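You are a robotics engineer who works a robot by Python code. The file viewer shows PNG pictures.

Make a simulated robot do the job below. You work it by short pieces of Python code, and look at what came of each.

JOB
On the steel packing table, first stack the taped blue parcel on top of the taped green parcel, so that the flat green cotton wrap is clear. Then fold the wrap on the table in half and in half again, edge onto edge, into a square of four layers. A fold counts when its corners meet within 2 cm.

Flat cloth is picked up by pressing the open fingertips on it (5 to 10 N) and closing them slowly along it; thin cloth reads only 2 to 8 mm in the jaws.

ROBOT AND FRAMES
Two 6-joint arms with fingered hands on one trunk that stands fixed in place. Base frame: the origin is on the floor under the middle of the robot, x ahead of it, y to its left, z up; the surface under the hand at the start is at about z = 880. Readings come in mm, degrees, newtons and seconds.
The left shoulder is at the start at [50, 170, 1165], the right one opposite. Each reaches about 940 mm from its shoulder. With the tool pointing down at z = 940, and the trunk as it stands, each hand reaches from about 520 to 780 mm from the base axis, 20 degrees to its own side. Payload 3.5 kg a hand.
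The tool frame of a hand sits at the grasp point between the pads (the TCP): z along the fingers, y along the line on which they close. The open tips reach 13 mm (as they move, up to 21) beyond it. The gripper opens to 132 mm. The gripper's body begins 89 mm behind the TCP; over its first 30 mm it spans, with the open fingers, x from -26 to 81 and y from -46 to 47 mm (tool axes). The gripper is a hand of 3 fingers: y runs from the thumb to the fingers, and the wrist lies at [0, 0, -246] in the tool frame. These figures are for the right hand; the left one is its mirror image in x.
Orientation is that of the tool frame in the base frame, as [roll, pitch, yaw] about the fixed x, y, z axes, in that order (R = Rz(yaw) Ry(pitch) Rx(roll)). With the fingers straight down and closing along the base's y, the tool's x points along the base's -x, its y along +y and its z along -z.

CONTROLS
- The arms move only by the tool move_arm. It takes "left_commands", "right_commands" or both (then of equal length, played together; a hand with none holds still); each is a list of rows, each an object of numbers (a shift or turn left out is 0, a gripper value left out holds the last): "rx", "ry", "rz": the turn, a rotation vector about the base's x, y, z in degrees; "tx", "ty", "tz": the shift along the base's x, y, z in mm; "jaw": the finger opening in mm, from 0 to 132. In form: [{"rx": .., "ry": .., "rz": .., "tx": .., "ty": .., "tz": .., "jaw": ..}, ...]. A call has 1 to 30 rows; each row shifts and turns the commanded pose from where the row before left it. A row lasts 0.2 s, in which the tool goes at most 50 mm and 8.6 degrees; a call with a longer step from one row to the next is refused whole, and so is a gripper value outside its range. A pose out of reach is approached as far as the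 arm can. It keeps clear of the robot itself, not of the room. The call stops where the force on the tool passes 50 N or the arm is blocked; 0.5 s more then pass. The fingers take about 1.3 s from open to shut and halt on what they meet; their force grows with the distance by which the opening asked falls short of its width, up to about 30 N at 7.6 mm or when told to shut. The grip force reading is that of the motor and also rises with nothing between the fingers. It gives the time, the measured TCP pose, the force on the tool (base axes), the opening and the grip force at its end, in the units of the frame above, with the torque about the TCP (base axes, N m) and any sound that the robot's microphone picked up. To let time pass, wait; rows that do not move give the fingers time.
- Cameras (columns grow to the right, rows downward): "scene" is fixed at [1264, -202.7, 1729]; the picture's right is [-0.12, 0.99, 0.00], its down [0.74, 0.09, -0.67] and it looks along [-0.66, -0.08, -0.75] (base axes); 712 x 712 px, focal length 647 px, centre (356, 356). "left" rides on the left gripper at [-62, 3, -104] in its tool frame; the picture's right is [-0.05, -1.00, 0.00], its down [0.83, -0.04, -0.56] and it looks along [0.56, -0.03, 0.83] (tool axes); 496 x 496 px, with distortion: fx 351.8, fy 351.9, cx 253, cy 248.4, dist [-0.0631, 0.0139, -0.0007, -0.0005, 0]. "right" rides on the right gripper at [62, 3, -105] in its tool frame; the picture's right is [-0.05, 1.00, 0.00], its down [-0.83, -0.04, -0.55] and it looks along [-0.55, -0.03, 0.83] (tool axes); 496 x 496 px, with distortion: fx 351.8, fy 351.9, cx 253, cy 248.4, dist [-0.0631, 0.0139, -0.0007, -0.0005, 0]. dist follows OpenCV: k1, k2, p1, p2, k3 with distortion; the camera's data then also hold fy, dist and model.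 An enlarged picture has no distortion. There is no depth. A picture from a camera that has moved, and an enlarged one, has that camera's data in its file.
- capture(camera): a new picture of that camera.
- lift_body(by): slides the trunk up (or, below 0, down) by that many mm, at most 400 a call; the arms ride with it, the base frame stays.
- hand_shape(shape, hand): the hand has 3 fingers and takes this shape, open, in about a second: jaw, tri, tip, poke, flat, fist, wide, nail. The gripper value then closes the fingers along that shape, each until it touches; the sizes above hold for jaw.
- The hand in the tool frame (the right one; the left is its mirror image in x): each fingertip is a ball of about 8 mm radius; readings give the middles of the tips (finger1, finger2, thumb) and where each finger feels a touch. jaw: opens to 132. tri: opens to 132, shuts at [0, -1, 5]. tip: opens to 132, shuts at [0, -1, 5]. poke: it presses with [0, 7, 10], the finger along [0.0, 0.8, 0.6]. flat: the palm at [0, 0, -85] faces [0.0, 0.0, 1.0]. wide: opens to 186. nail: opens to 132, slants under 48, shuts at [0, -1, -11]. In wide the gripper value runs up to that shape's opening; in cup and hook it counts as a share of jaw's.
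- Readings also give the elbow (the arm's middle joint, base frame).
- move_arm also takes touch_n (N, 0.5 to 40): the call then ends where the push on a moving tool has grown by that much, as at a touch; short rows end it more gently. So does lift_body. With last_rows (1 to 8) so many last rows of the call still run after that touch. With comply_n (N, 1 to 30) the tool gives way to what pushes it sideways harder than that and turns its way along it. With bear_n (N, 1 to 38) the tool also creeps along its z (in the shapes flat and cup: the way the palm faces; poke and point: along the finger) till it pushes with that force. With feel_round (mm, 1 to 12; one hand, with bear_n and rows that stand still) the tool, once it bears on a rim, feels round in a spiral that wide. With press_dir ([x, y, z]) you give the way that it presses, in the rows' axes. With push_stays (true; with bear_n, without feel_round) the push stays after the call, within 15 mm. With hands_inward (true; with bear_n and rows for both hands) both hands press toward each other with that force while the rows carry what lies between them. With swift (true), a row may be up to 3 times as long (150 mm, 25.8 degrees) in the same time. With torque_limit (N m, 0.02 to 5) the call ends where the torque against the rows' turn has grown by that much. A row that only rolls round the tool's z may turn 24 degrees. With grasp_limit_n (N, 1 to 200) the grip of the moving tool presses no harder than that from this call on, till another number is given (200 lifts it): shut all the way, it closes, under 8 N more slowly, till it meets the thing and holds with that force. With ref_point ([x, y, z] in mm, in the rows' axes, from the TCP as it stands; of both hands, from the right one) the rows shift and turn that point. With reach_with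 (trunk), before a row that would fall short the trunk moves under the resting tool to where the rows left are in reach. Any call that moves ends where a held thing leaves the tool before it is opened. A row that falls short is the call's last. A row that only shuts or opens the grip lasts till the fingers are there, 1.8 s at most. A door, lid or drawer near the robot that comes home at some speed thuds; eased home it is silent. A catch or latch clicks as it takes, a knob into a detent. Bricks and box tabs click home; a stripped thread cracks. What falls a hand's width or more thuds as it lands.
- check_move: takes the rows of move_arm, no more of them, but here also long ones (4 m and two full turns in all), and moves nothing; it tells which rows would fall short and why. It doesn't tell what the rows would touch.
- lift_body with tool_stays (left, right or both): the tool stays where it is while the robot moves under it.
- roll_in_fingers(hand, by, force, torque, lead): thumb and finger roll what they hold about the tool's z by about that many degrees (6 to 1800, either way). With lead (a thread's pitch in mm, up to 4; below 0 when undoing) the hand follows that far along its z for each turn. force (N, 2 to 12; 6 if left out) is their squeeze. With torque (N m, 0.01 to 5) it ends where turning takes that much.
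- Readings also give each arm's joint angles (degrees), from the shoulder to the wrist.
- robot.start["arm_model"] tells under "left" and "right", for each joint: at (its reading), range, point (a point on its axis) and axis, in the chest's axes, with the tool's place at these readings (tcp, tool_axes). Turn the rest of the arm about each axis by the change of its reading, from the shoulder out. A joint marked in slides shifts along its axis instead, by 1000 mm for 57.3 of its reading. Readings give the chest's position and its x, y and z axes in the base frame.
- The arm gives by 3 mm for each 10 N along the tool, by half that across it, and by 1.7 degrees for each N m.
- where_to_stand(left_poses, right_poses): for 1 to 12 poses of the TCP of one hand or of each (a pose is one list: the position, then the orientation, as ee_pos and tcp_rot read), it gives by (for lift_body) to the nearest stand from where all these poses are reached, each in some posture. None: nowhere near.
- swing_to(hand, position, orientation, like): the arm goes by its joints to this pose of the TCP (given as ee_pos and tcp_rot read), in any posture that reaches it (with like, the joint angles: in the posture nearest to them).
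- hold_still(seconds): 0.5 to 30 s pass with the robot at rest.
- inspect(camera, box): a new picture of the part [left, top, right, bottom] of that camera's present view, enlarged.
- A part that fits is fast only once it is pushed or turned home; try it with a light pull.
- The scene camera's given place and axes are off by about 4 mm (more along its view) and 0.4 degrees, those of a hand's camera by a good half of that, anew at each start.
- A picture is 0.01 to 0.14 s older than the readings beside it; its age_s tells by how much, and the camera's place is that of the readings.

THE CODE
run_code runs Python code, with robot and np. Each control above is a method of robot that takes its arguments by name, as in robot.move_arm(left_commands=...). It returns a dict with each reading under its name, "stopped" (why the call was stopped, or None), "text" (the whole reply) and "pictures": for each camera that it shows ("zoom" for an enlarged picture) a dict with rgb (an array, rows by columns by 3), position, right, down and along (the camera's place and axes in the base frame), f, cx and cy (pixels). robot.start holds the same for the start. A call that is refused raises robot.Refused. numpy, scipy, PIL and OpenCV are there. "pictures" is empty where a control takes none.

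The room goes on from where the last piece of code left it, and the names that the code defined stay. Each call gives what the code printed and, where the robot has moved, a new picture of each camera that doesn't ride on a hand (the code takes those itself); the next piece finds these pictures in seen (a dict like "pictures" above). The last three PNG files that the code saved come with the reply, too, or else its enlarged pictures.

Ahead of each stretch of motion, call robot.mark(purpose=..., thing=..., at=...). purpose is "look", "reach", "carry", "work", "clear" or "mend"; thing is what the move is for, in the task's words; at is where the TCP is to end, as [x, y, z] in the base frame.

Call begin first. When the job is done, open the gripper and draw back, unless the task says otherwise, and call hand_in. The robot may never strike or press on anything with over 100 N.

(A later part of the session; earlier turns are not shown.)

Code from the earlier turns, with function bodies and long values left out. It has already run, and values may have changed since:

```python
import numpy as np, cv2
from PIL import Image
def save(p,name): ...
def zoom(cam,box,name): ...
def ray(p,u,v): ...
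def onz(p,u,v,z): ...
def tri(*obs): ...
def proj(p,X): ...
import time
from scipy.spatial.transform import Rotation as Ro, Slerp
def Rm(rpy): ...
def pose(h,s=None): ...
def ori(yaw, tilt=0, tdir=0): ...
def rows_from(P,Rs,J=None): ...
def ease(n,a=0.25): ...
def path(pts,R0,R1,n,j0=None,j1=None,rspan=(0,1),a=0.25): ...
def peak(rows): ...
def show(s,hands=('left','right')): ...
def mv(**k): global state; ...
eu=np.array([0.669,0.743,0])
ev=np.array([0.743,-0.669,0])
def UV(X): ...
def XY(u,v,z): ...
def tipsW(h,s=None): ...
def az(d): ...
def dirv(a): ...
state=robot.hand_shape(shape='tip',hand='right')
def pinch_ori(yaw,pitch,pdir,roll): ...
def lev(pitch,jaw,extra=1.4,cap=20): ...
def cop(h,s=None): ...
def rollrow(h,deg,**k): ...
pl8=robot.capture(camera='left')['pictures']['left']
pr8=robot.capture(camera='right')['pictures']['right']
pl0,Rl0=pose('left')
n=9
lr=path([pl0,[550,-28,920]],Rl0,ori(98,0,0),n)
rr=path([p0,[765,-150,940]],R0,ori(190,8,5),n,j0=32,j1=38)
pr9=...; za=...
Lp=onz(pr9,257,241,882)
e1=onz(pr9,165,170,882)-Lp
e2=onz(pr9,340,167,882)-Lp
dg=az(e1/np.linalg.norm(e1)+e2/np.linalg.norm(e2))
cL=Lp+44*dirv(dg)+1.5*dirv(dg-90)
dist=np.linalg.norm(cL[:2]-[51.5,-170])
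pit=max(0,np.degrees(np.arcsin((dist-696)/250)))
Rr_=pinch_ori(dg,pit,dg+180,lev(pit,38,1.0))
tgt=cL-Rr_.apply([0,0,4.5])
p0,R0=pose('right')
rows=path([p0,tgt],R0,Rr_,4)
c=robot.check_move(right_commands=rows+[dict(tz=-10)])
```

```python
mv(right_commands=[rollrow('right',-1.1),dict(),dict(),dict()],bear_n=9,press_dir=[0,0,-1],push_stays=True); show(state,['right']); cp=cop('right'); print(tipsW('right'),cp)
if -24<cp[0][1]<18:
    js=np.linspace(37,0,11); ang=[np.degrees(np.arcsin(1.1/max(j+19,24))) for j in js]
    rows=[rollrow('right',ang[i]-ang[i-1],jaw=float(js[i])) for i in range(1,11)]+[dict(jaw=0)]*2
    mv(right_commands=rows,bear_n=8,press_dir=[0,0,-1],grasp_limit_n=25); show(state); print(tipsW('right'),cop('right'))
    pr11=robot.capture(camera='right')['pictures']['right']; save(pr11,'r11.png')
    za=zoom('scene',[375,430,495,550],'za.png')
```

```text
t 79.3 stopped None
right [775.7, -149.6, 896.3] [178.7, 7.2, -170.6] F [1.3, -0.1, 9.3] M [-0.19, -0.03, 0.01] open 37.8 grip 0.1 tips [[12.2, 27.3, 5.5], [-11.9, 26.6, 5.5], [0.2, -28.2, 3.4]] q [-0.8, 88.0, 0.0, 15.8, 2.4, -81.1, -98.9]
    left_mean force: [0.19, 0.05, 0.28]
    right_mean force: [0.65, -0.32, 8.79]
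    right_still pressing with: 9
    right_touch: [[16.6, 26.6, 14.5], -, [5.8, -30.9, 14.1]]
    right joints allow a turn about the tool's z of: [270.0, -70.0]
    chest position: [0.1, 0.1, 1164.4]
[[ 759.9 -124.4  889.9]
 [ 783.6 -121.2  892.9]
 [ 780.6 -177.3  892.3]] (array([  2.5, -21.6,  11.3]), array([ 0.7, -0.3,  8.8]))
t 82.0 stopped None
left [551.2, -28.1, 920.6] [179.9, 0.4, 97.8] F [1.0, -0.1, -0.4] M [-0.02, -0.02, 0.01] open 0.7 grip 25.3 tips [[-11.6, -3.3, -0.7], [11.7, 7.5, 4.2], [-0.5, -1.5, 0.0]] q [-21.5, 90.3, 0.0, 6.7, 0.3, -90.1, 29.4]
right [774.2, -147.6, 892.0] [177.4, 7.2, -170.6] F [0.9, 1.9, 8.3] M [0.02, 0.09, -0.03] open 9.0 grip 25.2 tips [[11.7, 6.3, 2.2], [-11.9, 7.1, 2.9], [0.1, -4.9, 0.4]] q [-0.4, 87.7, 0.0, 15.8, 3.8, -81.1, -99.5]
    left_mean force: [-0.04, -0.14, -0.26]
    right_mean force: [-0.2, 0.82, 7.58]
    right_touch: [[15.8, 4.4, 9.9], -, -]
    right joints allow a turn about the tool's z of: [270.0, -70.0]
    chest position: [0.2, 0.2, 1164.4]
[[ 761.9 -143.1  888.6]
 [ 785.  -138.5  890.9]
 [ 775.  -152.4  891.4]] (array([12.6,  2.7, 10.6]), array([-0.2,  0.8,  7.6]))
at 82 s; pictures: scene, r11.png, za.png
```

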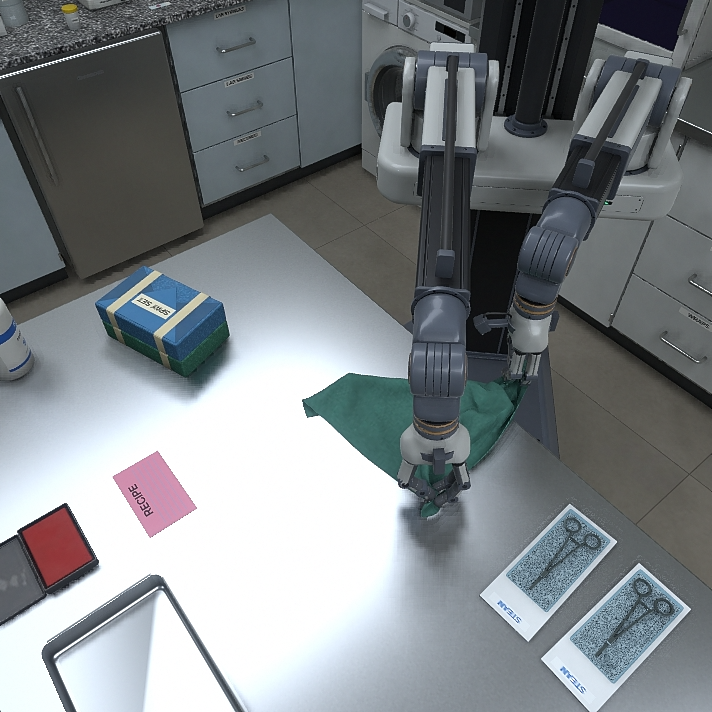

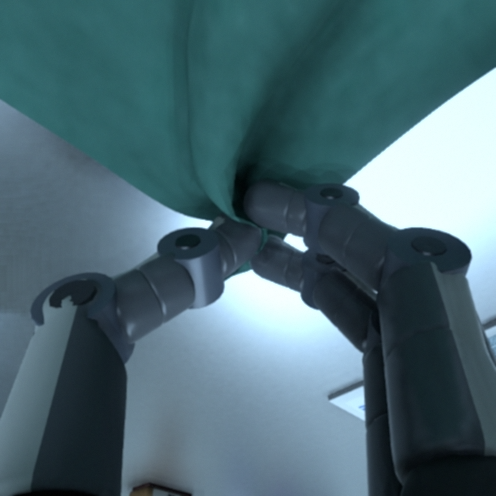

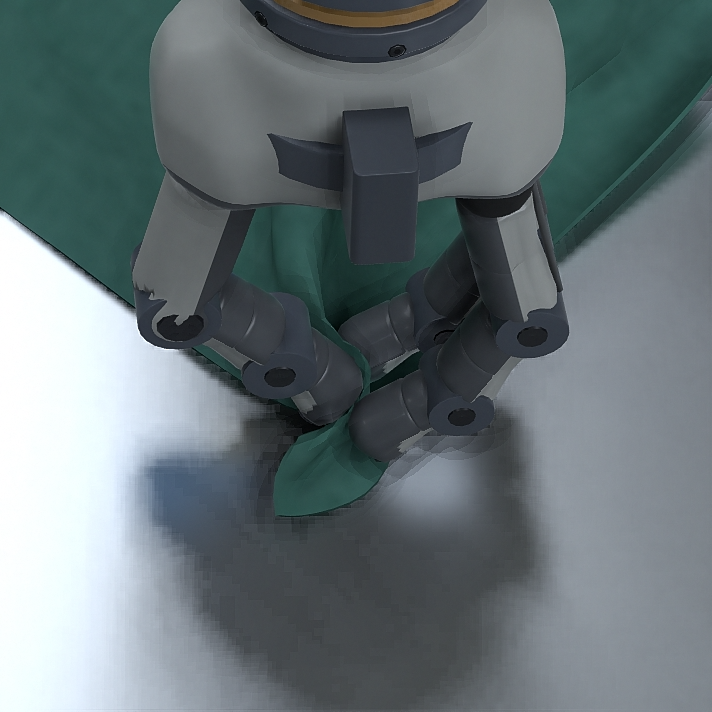

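```python
pl0,Rl0=pose('left'); pr0_,Rr0=pose('right')
M0=(pl0+pr0_)/2; psi0=az(pr0_-pl0); D0=np.linalg.norm((pr0_-pl0)[:2]); print(M0,psi0,D0)
M1=XY(210,690,1238); psi1=-132; D1=258
Rl1=ori(0,42,-42); Rr1=ori(90,32,-42)
n=27; t=ease(n,0.2)
def sm(x): x=np.clip(x,0,1); return x*x*(3-2*x)
PL=[];PR=[];RL=[];RR=[]
sl=Slerp([0,1],Ro.concatenate([Rl0,Rl1])); sr=Slerp([0,1],Ro.concatenate([Rr0,Rr1]))
for ti in t:
    a=float(np.clip(0.5*sm((ti-0.04)/0.96)+0.5*np.clip((ti-0.04)/0.96,0,1),0,1)); h=1-(1-min(ti,1))**1.5
    M=M0+(M1-M0)*a; psi=psi0+(psi1-psi0)*a; D=D0+(D1-D0)*a
    l=M-dirv(psi)*D/2; r=M+dirv(psi)*D/2
    l[2]=pl0[2]+(M1[2]-pl0[2])*h; r[2]=pr0_[2]+(M1[2]-pr0_[2])*h
    PL.append(l);PR.append(r);RL.append(sl(a));RR.append(sr(a))
lr=rows_from(PL,RL); rr=rows_from(PR,RR); print(peak(lr),peak(rr))
c=robot.check_move(left_commands=lr,right_commands=rr); print(c['text'])
```

```text
[662.7 -87.8 906.3] -28.185719554271667 253.00049407066382
(np.float64(21.6), np.float64(5.9)) (np.float64(27.5), np.float64(5.7))
every row is in reach
left fingertips at the last pose, as now bent (base frame): [[729.0, -209.0, 1230.0], [750.0, -217.0, 1244.0], [739.0, -209.0, 1237.0]]
right fingertips at the last pose, as now bent (base frame): [[576.0, -393.0, 1231.0], [575.0, -416.0, 1238.0], [563.0, -404.0, 1232.0]]
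at 82 s; pictures: scene
```

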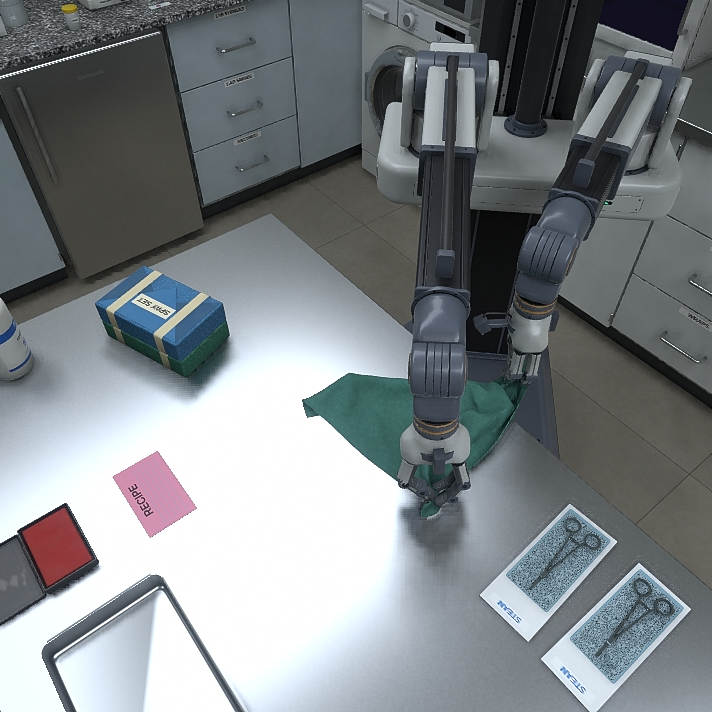

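```python
robot.mark(purpose='mend',thing='green cotton wrap, lifted by two corners so it hangs open',at=PR[-1].round().tolist())
mv(left_commands=lr[:5],right_commands=rr[:5]); show(state)
def held(h): 
    t=np.array(state[h+'_fingertips']); return max(t[0,1],t[1,1])-t[2,1]
print(held('left'),held('right'))
if held('left')>6 and held('right')>6 and not state['stopped']:
    mv(left_commands=lr[5:],right_commands=rr[5:]); show(state)
pl12=robot.capture(camera='left')['pictures']['left']; save(pl12,'l12.png')
pr12=robot.capture(camera='right')['pictures']['right']; save(pr12,'r12.png')
za=zoom('scene',[180,170,540,530],'za.png')
```

```text
t 83.8 stopped None
left [557.7, -30.2, 981.6] [177.1, 0.4, 92.4] F [0.2, 0.0, -0.9] M [0.0, 0.01, 0.05] open 0.7 grip 24.9 tips [[-11.6, -3.3, -0.7], [11.7, 7.5, 4.2], [-0.5, -1.5, 0.0]] q [-21.9, 96.8, 0.0, 6.6, -0.8, -94.1, 24.1]
right [766.5, -175.7, 953.8] [176.9, 8.8, -176.4] F [0.5, -0.1, 0.1] M [0.03, 0.02, 0.0] open 1.3 grip 11.1 tips [[11.0, 7.1, 4.0], [-11.5, 7.6, 5.0], [0.5, -5.4, 2.1]] q [1.8, 92.9, 0.0, 14.9, 3.9, -84.4, -95.6]
    left joints allow a turn about the tool's z of: [190.0, -140.0]
    right joints allow a turn about the tool's z of: [260.0, -70.0]
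    chest position: [1.4, 0.1, 1164.0]
9.0 13.0
t 89.0 stopped None
left [737.2, -210.5, 1237.4] [148.9, -29.6, 8.5] F [0.8, -0.1, -0.1] M [0.04, 0.01, 0.0] open 0.1 grip 24.9 tips [[-11.6, -3.3, -0.7], [11.7, 7.5, 4.2], [0.0, 0.6, -0.2]] q [-25.5, 112.3, 0.0, 14.7, 11.5, -71.9, -63.9]
right [568.4, -405.3, 1232.7] [154.8, 20.7, 85.4] F [0.2, 0.5, 0.5] M [0.0, 0.01, -0.06] open 1.4 grip 11.1 tips [[11.0, 7.1, 4.0], [-12.5, 7.0, 3.9], [0.5, -5.4, 2.1]] q [19.3, 122.1, 0.0, 6.0, -11.5, -91.7, -22.9]
    left joints allow a turn about the tool's z of: [100.0, -230.0]
    right joints allow a turn about the tool's z of: [190.0, -150.0]
    chest position: [1.2, -0.3, 1163.9]
at 90 s; pictures: scene, l12.png, r12.png, za.png
```

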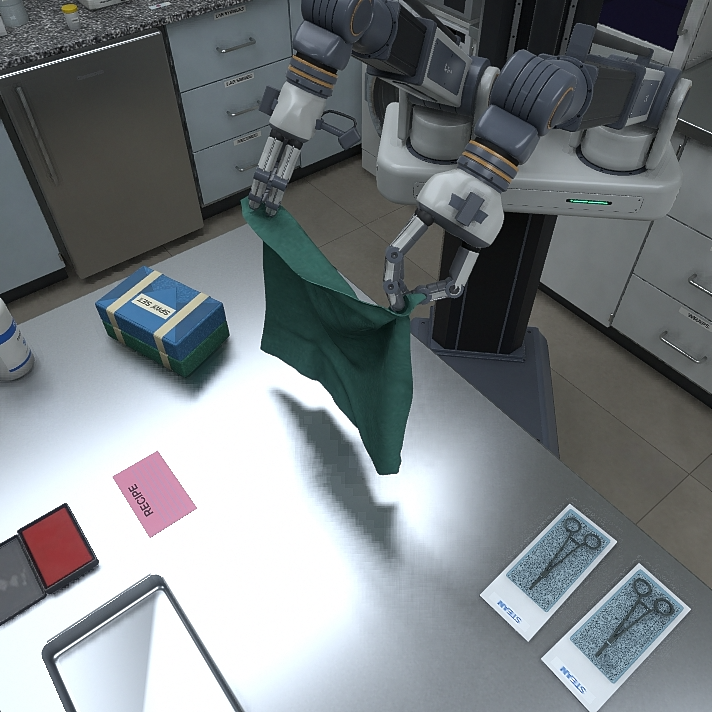

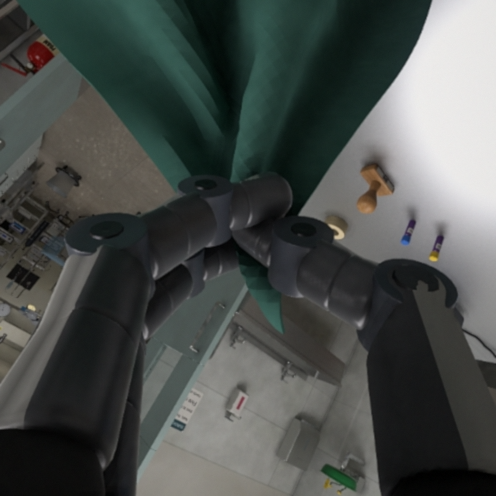

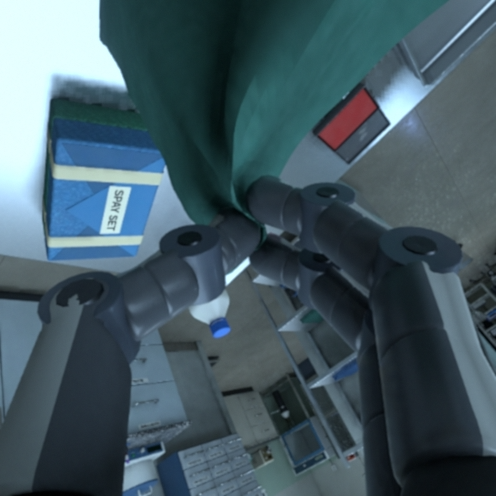

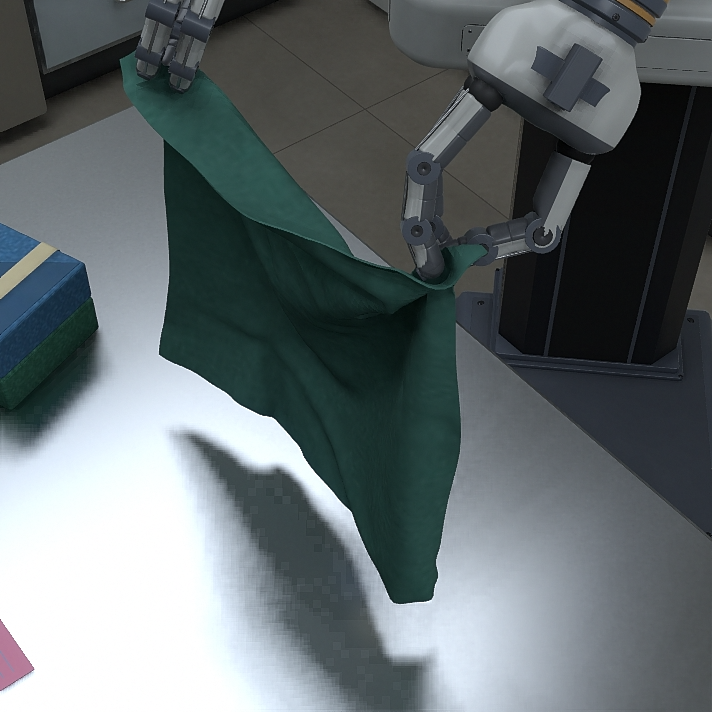

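```python
zb=zoom('scene',[335,390,435,490],'zb.png')
im=(np.clip(zb['rgb'].astype(float)/110,0,1)**0.8*255).astype(np.uint8); Image.fromarray(im).save('zb.png')
zc=zoom('scene',[220,180,440,400],'zc.png')
im=(np.clip(zc['rgb'].astype(float)/130,0,1)**0.8*255).astype(np.uint8); Image.fromarray(im).save('zc.png')
print(tri((za,160,353),(pr12,100,38)))
for z_ in (885,900,920): print(UV(onz(za,160,353,z_)),UV(onz(za,410,603,z_)))
```

```text
(array([ 552.9, -452.3,  930.1]), [7.0, 7.0])
[  4.3 690.2 885. ] [339.6 699.  885. ]
[ 16.5 697.  900. ] [346.  705.6 900. ]
[ 32.9 706.1 920. ] [354.4 714.5 920. ]
at 90 s; pictures: zb.png, zc.png
```

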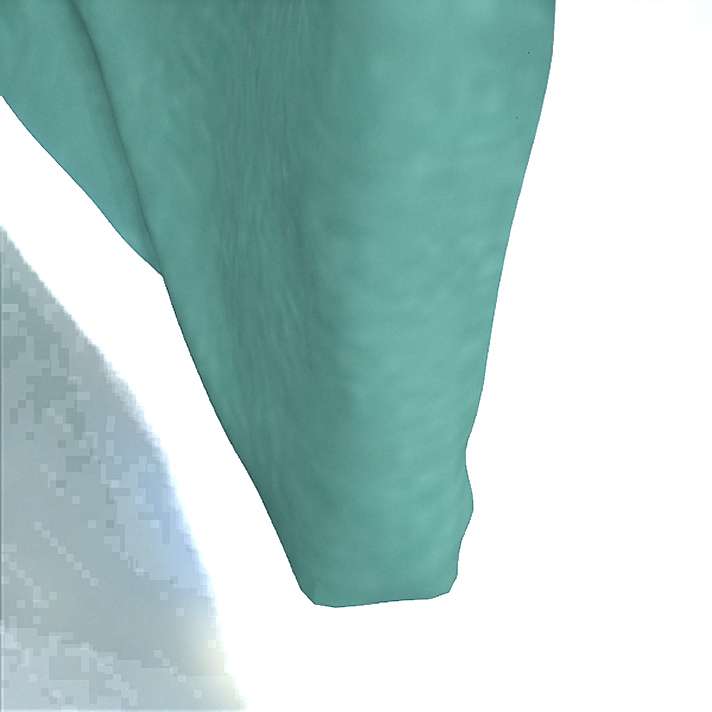

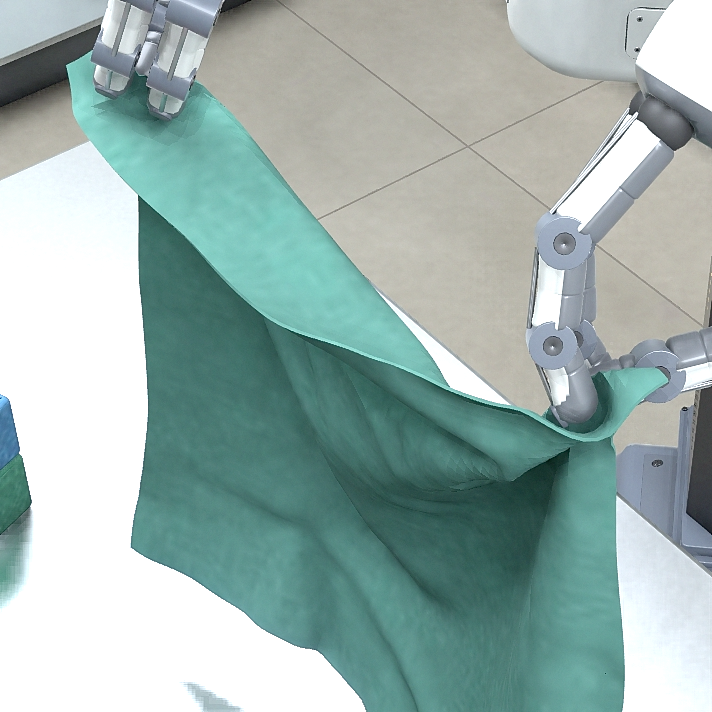

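```python
def bright(p,name,m=110):
    im=(np.clip(p['rgb'].astype(float)/m,0,1)**0.8*255).astype(np.uint8); Image.fromarray(im).save(name)
zb=zoom('scene',[362,425,422,485],'zb.png'); bright(zb,'zb.png',120)
zc=zoom('scene',[330,280,420,370],'zc.png'); bright(zc,'zc.png',110)
zd=zoom('scene',[340,440,440,540],'zd.png')
Rc=XY(360,720,925); print(proj(pl12,Rc),proj(pr12,Rc))
```

```text
[436.9 -52. ] [ 388.4 -619.6]
at 90 s; pictures: zb.png, zc.png, zd.png
```

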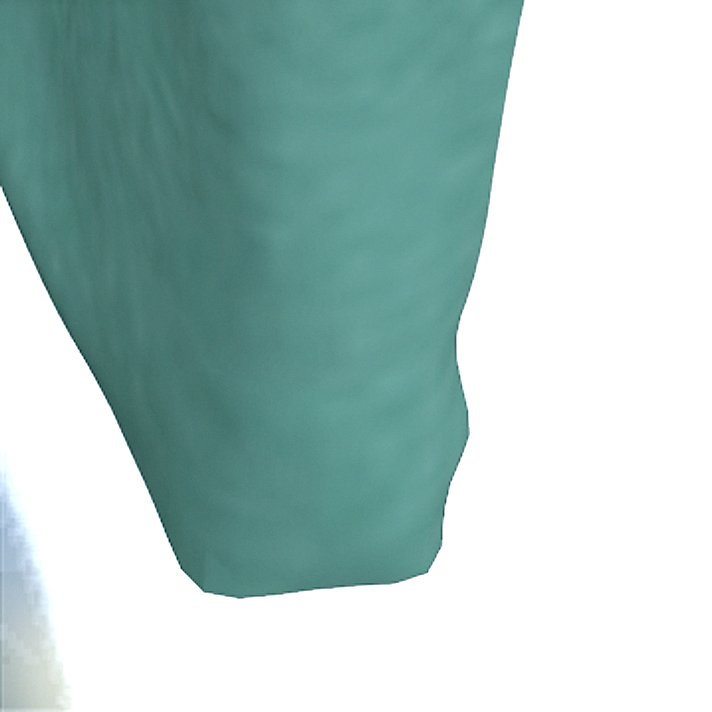

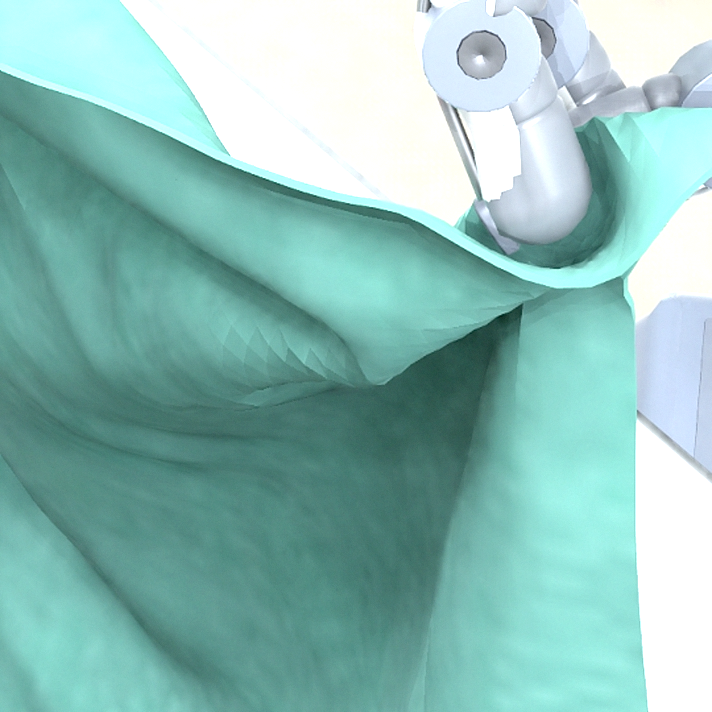

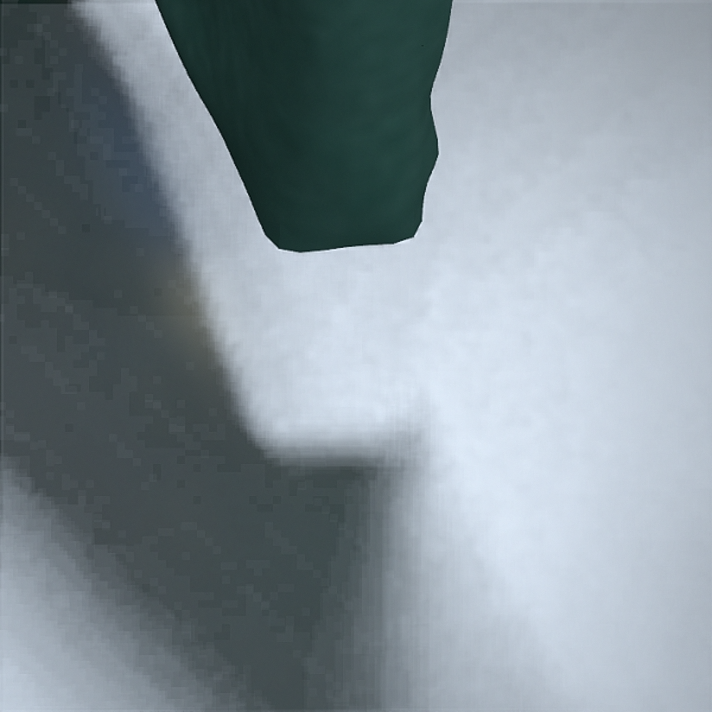

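```python
def pair(Lp_,Rl_,Rp_,Rr_,n,lvia=(),rvia=(),a=0.25):
    pl0,Rl0=pose('left'); p0,R0=pose('right')
    return path([pl0,*lvia,Lp_],Rl0,Rl_,n,a=a),path([p0,*rvia,Rp_],R0,Rr_,n,a=a)
def go(lr,rr,**k):
    c=robot.check_move(left_commands=lr,right_commands=rr)
    if 'every row is in reach' not in c['text']: print(c['text']); return False
    mv(left_commands=lr,right_commands=rr,**k); return True
def hands(tag):
    a=robot.capture(camera='left')['pictures']['left']; b=robot.capture(camera='right')['pictures']['right']
    Image.fromarray(np.hstack([b['rgb'],a['rgb']])).save(tag+'.png'); return a,b
print(UV(pose('left')[0]),UV(pose('right')[0]))
robot.mark(purpose='mend',thing='green cotton wrap, held edge drawn taut',at=XY(344,630,1222).round().tolist())
lr,rr=pair(XY(344,630,1222),ori(0,25,-36),XY(75,630,1222),ori(90,20,-42),6); print(peak(lr),peak(rr))
if go(lr,rr):
    show(state); pl13,pr13=hands('h13')
    za=zoom('scene',[200,140,560,500],'za.png')
    print(proj(pl13,XY(360,660,910)))
```

```text
[ 336.8  688.6 1237.4] [  79.1  693.5 1232.7]
(np.float64(12.3), np.float64(3.5)) (np.float64(13.0), np.float64(2.5))
t 91.5 stopped None
left [699.2, -164.8, 1221.1] [164.7, -20.1, 3.0] F [-0.6, -0.8, -0.1] M [0.0, -0.01, 0.0] open 0.0 grip 24.8 tips [[-11.6, -3.3, -0.7], [11.7, 7.5, 4.2], [0.0, 0.6, -0.2]] q [-26.0, 114.2, 0.0, 15.3, 4.0, -89.4, -62.9]
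right [516.7, -365.4, 1223.1] [164.6, 13.3, 88.0] F [-0.1, 0.7, -1.2] M [0.03, 0.0, 0.01] open 1.4 grip 11.0 tips [[11.0, 7.1, 4.0], [-12.5, 7.0, 3.9], [0.5, -5.4, 2.1]] q [18.7, 124.3, 0.0, 5.5, -8.2, -105.4, -21.9]
    left joints allow a turn about the tool's z of: [110.0, -230.0]
    right joints allow a turn about the tool's z of: [190.0, -150.0]
    chest position: [1.1, -0.2, 1164.0]
[331.    4.2]
at 93 s; pictures: scene, h13.png, za.png
```

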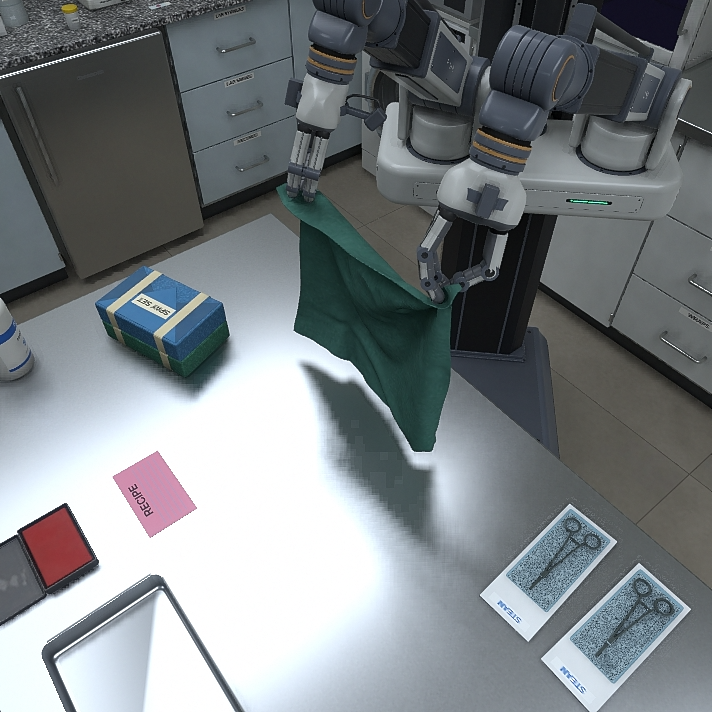

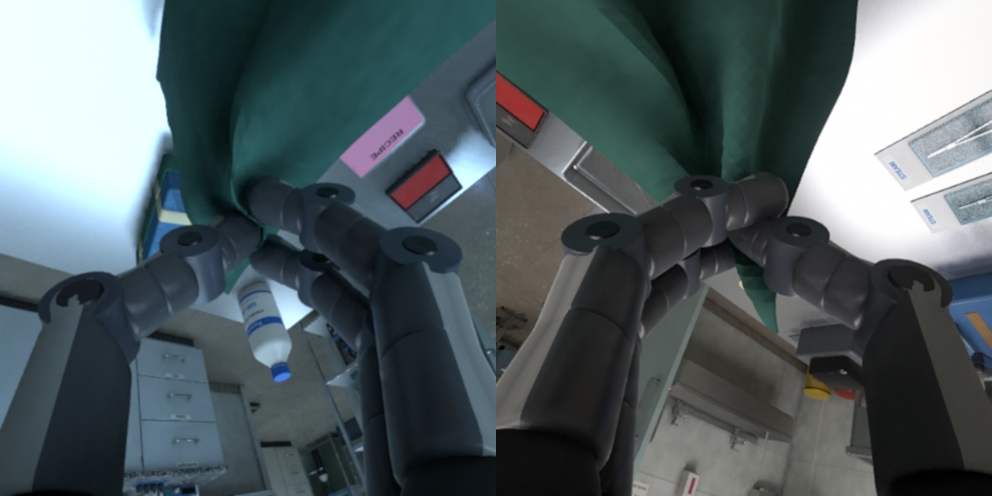

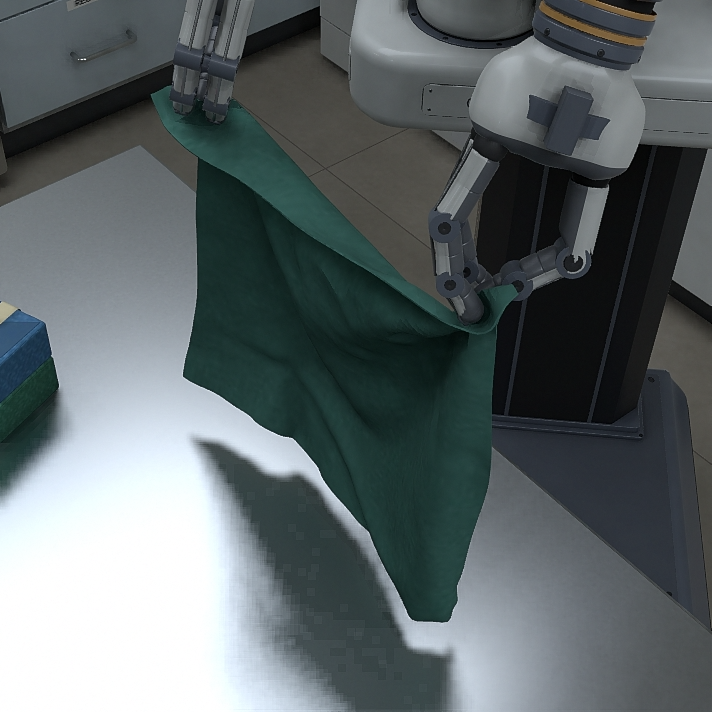

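```python
robot.mark(purpose='mend',thing='green cotton wrap, shaken to open a turned-over corner',at=XY(344,630,1232).round().tolist())
def rv(v=0,z=0,u=0,**k):
    d=ev*v+eu*u; return dict(tx=float(d[0]),ty=float(d[1]),tz=float(z),**k)
rows=[rv(-70,15),rv(70,-5),rv(-70,5),rv(70,-15),rv(-35,10),rv(30,0),rv(),rv()]
c=robot.check_move(left_commands=rows,right_commands=rows); print(c['text'])
if 'every row is in reach' in c['text']:
    mv(left_commands=rows,right_commands=rows,swift=True); show(state)
    time.sleep(2.0)
    za=zoom('scene',[200,140,560,500],'za.png')
    zb=zoom('scene',[370,380,470,480],'zb.png'); bright(zb,'zb.png',120)
```

```text
every row is in reach
left fingertips at the last pose, as now bent (base frame): [[685.0, -160.0, 1227.0], [708.0, -170.0, 1234.0], [696.0, -162.0, 1232.0]]
right fingertips at the last pose, as now bent (base frame): [[522.0, -350.0, 1228.0], [521.0, -373.0, 1234.0], [510.0, -361.0, 1230.0]]
t 95.5 stopped None
left [696.0, -161.7, 1232.4] [164.7, -20.1, 3.0] F [-0.5, 0.8, 0.2] M [-0.02, 0.0, -0.04] open 0.0 grip 24.7 tips [[-11.6, -3.3, -0.7], [11.7, 7.5, 4.2], [0.0, 0.6, -0.2]] q [-25.8, 115.1, 0.0, 15.3, 4.1, -90.3, -63.0]
right [515.1, -360.1, 1232.7] [165.0, 13.0, 88.5] F [-0.7, -0.2, -0.3] M [0.02, -0.02, 0.03] open 0.5 grip 11.2 tips [[11.0, 7.1, 4.0], [-11.4, 7.0, 4.7], [0.5, -5.4, 2.1]] q [18.6, 125.4, 0.0, 5.7, -8.1, -106.8, -22.3]
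    left_mean force: [0.13, -0.04, -0.2]
    right_mean force: [0.04, -0.15, -0.3]
    left joints allow a turn about the tool's z of: [110.0, -230.0]
    right joints allow a turn about the tool's z of: [190.0, -150.0]
    chest position: [1.1, -0.2, 1163.9]
at 97 s; pictures: scene, za.png, zb.png
```

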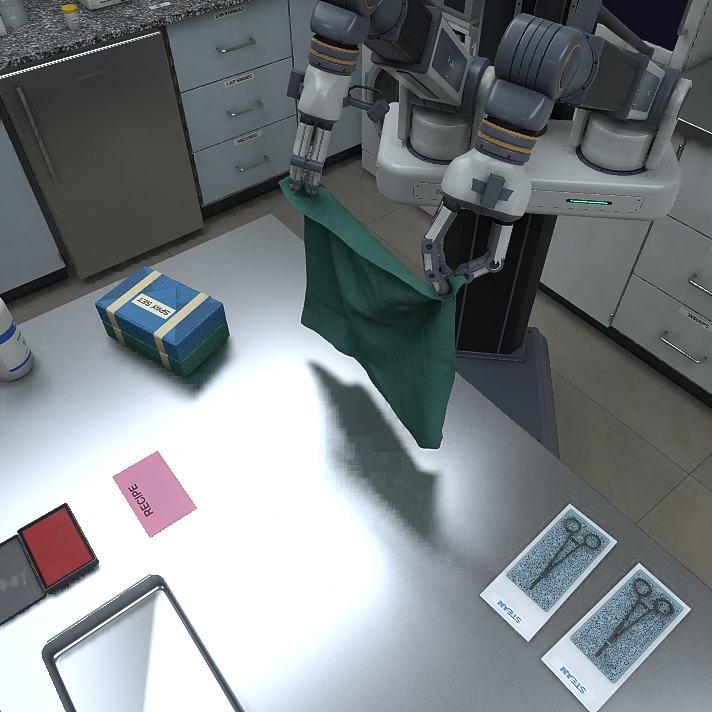

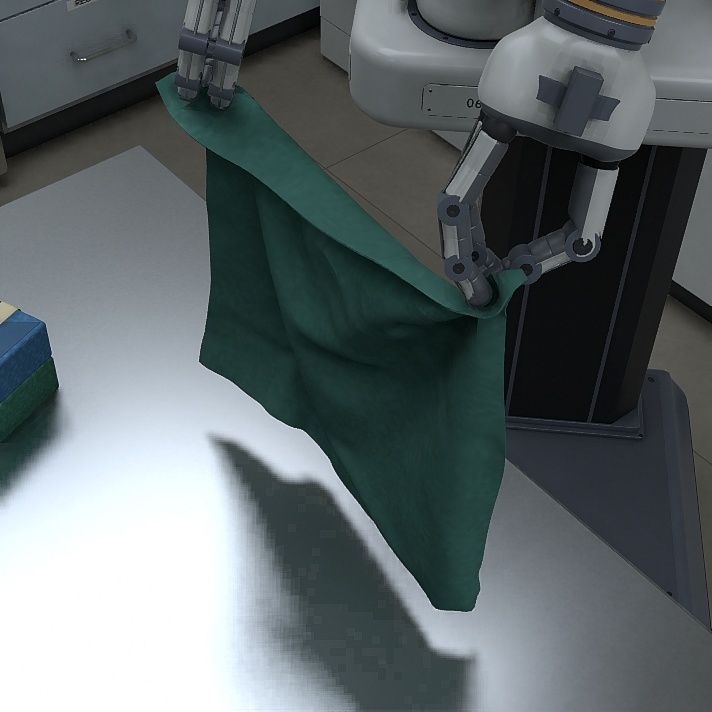

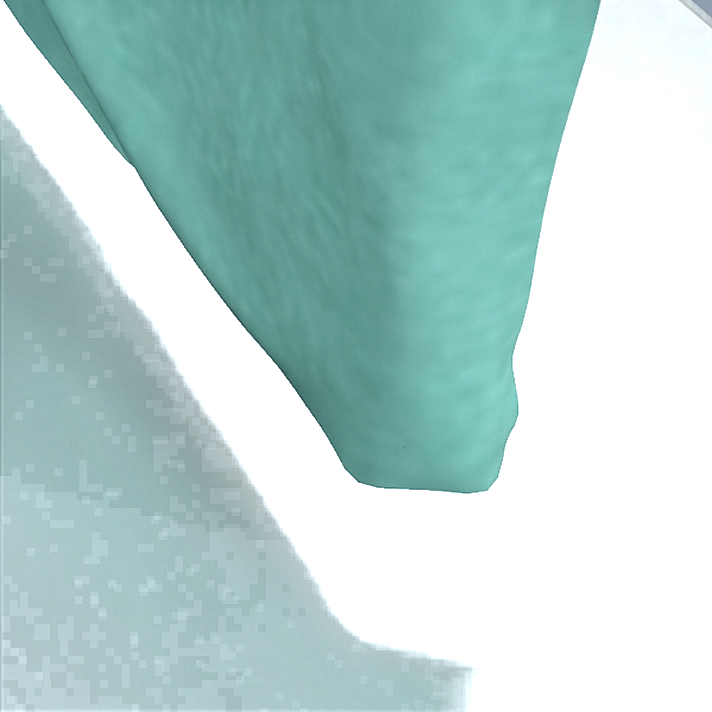

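```python
def mirror_tri(p,uv,uvr,zt=881):
    o,d=ray(p,*uv); o2,d2=ray(p,*uvr); o2=o2.copy(); o2[2]=2*zt-o2[2]; d2=d2*[1,1,-1]
    A=np.zeros((3,3));b=np.zeros(3)
    for oo,dd in((o,d),(o2,d2)):
        M=np.eye(3)-np.outer(dd,dd);A+=M;b+=M@oo
    return np.linalg.solve(A,b)
zF=zoom('scene',[280,300,360,380],'zF.png'); zR=zoom('scene',[390,415,470,495],'zR.png')
print(UV(mirror_tri(za,(200,361),(207,433))),UV(mirror_tri(za,(472,610),(472,657))),UV(mirror_tri(za,(436,608),(431,652))))
pl14,pr14=hands('h14')
```

```text
[ 36.6 621.5 928.8] [371.7 620.7 913.3] [349.6 640.8 912.1]
at 97 s; pictures: zF.png, zR.png, h14.png
```

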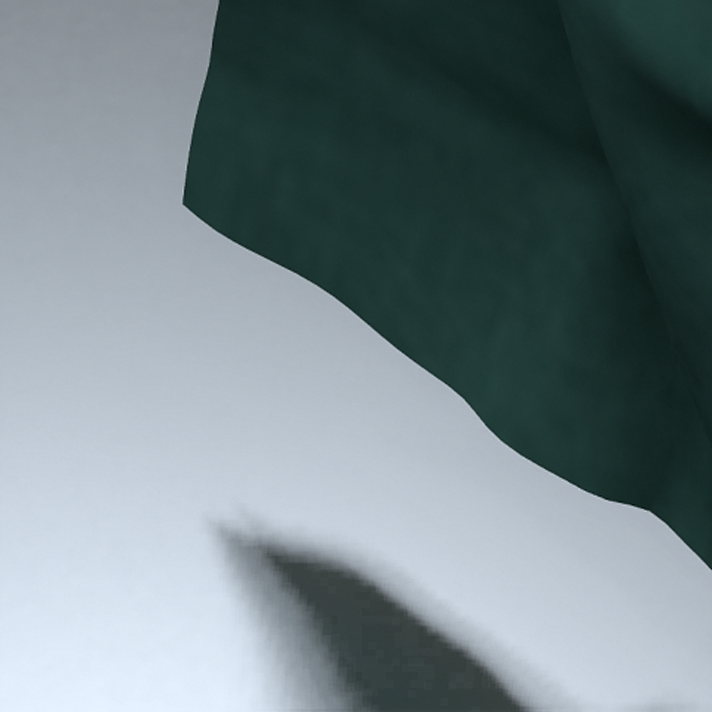

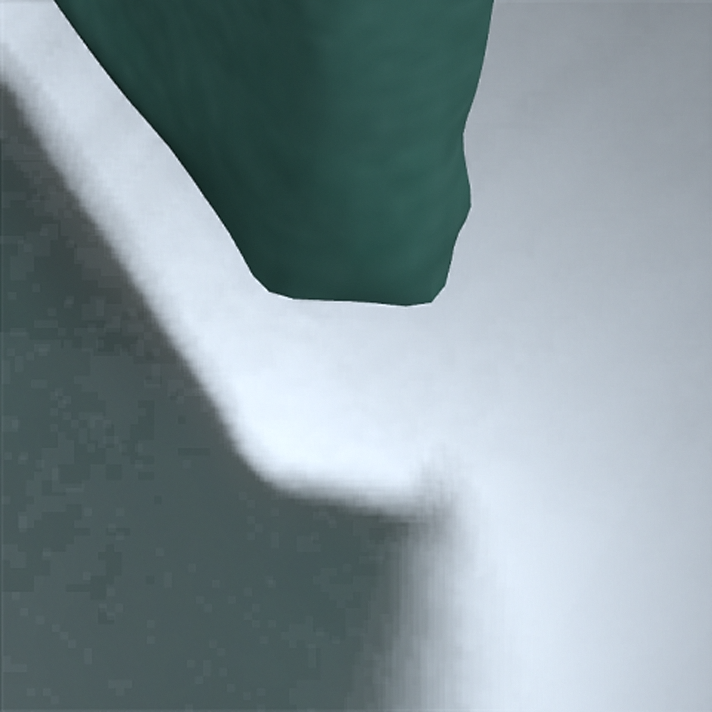

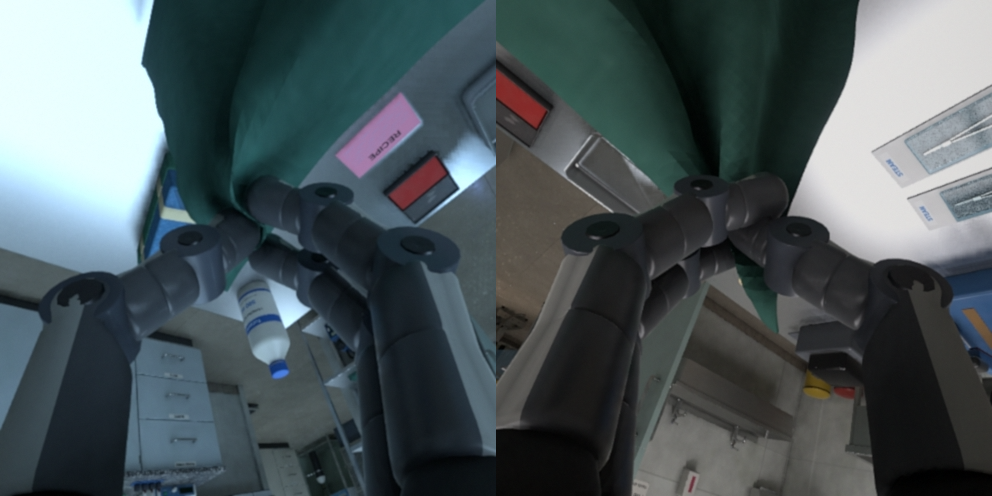

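```python
robot.mark(purpose='work',thing='green cotton wrap: lay its lower half on the table for the first fold',at=XY(90,520,1050).round().tolist())
uL,uR=360,90
l1,r1=pair(XY(uL,712,1216),ori(0,42,-38),XY(uR,712,1216),ori(90,30,-42),7,a=0.4)
l2=path([XY(uL,712,1216),XY(uL,670,1190),XY(uL,520,1050)],ori(0,42,-38),ori(0,8,-42),14)
r2=path([XY(uR,712,1216),XY(uR,670,1190),XY(uR,520,1050)],ori(90,30,-42),ori(90,-2,-42),14)
lr,rr=l1+l2,r1+r2; print(peak(lr),peak(rr))
if go(lr,rr):
    show(state); pl15,pr15=hands('h15')
    za=zoom('scene',[230,230,550,550],'za.png')
```

```text
(np.float64(22.5), np.float64(3.4)) (np.float64(22.5), np.float64(2.8))
t 101.5 stopped None
left [627.5, -82.4, 1049.6] [174.6, -5.9, 0.0] F [0.2, -0.9, 0.2] M [-0.01, 0.03, 0.03] open 0.0 grip 24.4 tips [[-11.6, -3.7, -0.2], [11.7, 7.5, 4.2], [0.0, 0.6, -0.2]] q [-22.4, 102.3, 0.0, 10.9, 2.8, -94.7, -67.5]
right [445.0, -281.5, 1051.0] [-178.7, -1.1, 89.6] F [0.8, 0.5, -0.1] M [-0.01, 0.03, 0.0] open 0.3 grip 11.2 tips [[11.0, 7.1, 4.0], [-11.4, 7.0, 4.7], [0.5, -5.4, 2.1]] q [16.2, 107.8, 0.0, 1.0, 0.7, -109.2, -15.6]
    left joints allow a turn about the tool's z of: [100.0, -240.0]
    right joints allow a turn about the tool's z of: [180.0, -150.0]
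    chest position: [1.1, -0.1, 1163.9]
at 102 s; pictures: scene, h15.png, za.png
```

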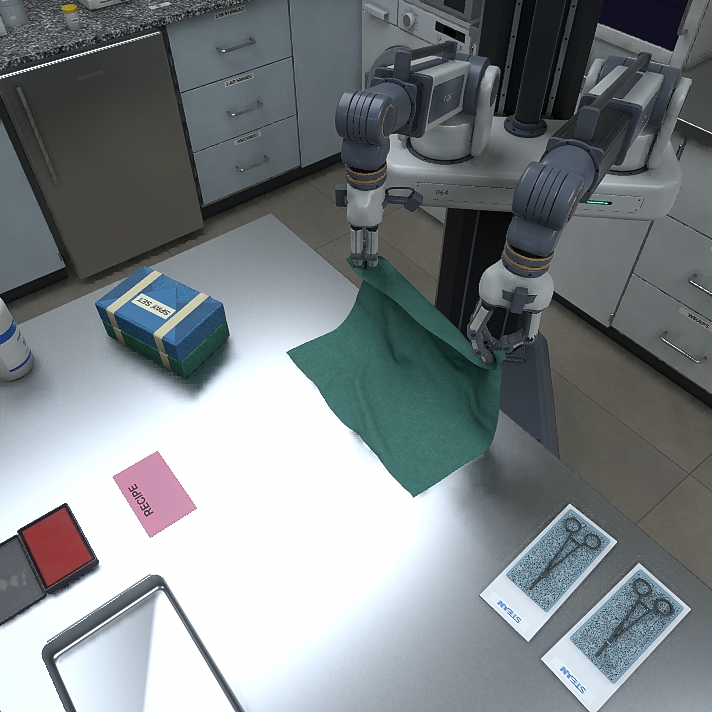

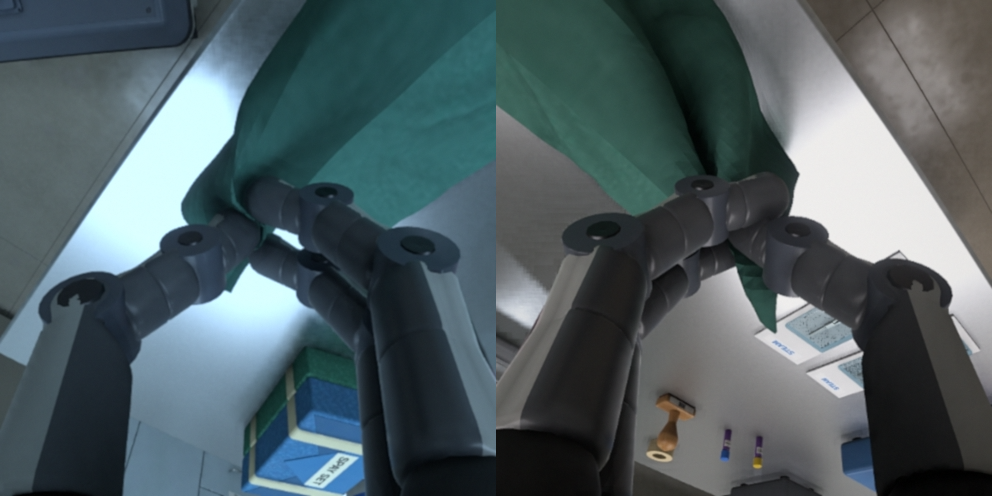

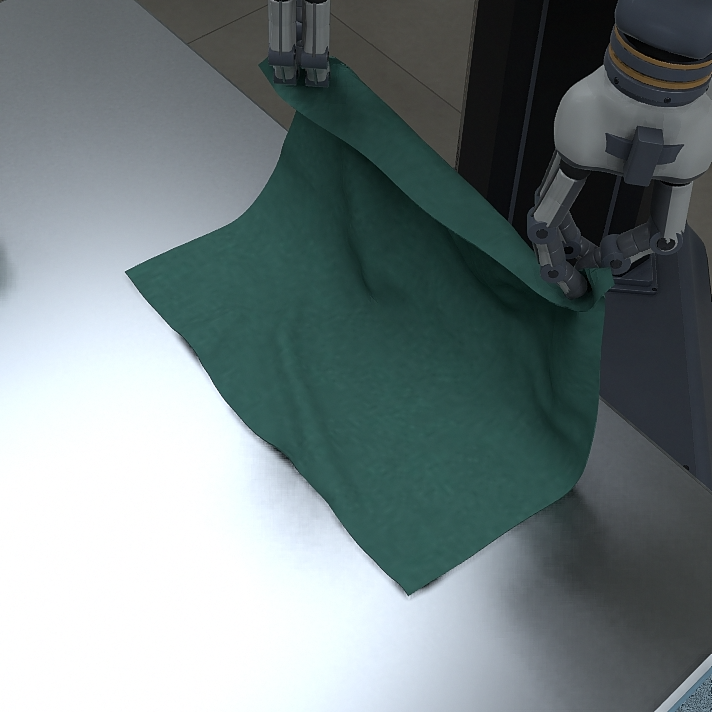

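```python
zF=zoom('scene',[270,320,350,400],'zF.png'); zR=zoom('scene',[385,430,485,530],'zR.png')
F_=onz(za,125,272,882); R_=onz(za,409,595,882); print(UV(F_),UV(R_),np.linalg.norm(F_-R_))
for uv in [(190,345),(235,412),(290,460),(345,528),(240,218),(573,488)]: print(uv,UV(onz(za,*uv,882)))
print('R by left cam',UV(onz(pl15,303,173,882)),'F by right cam',UV(onz(pr15,231,292,882)))
print(proj(pl15,R_),proj(pr15,F_))
Nt=tri((za,611,269),(pl15,279,333)); print('N tip',UV(Nt[0]),Nt[1],UV(pose('left')[0]))
print(UV(pose('right')[0]), UV(onz(za,259,66,1040)))
zg=zoom('scene',[455,315,535,395],'zg.png')
```

```text
[ 38.6 660.6 882. ] [391.9 694.5 882. ] 354.97337554001973
(190, 345) [130.8 669.  882. ]
(235, 412) [201.5 684.  882. ]
(290, 460) [259.6 682.  882. ]
(345, 528) [326.4 691.1 882. ]
(240, 218) [ 53.3 553.5 882. ]
(573, 488) [408.  549.3 882. ]
R by left cam [419.4 547.9 882. ] F by right cam [-61.3 603.5 882. ]
[173.  245.1] [342.8 258.7]
N tip [ 382.9  529.4 1074.4] [0.1, 0.1] [ 358.6  521.4 1049.6]
[  88.6  519.  1051. ] [  62.5  538.6 1040. ]
at 102 s; pictures: zF.png, zR.png, zg.png
```

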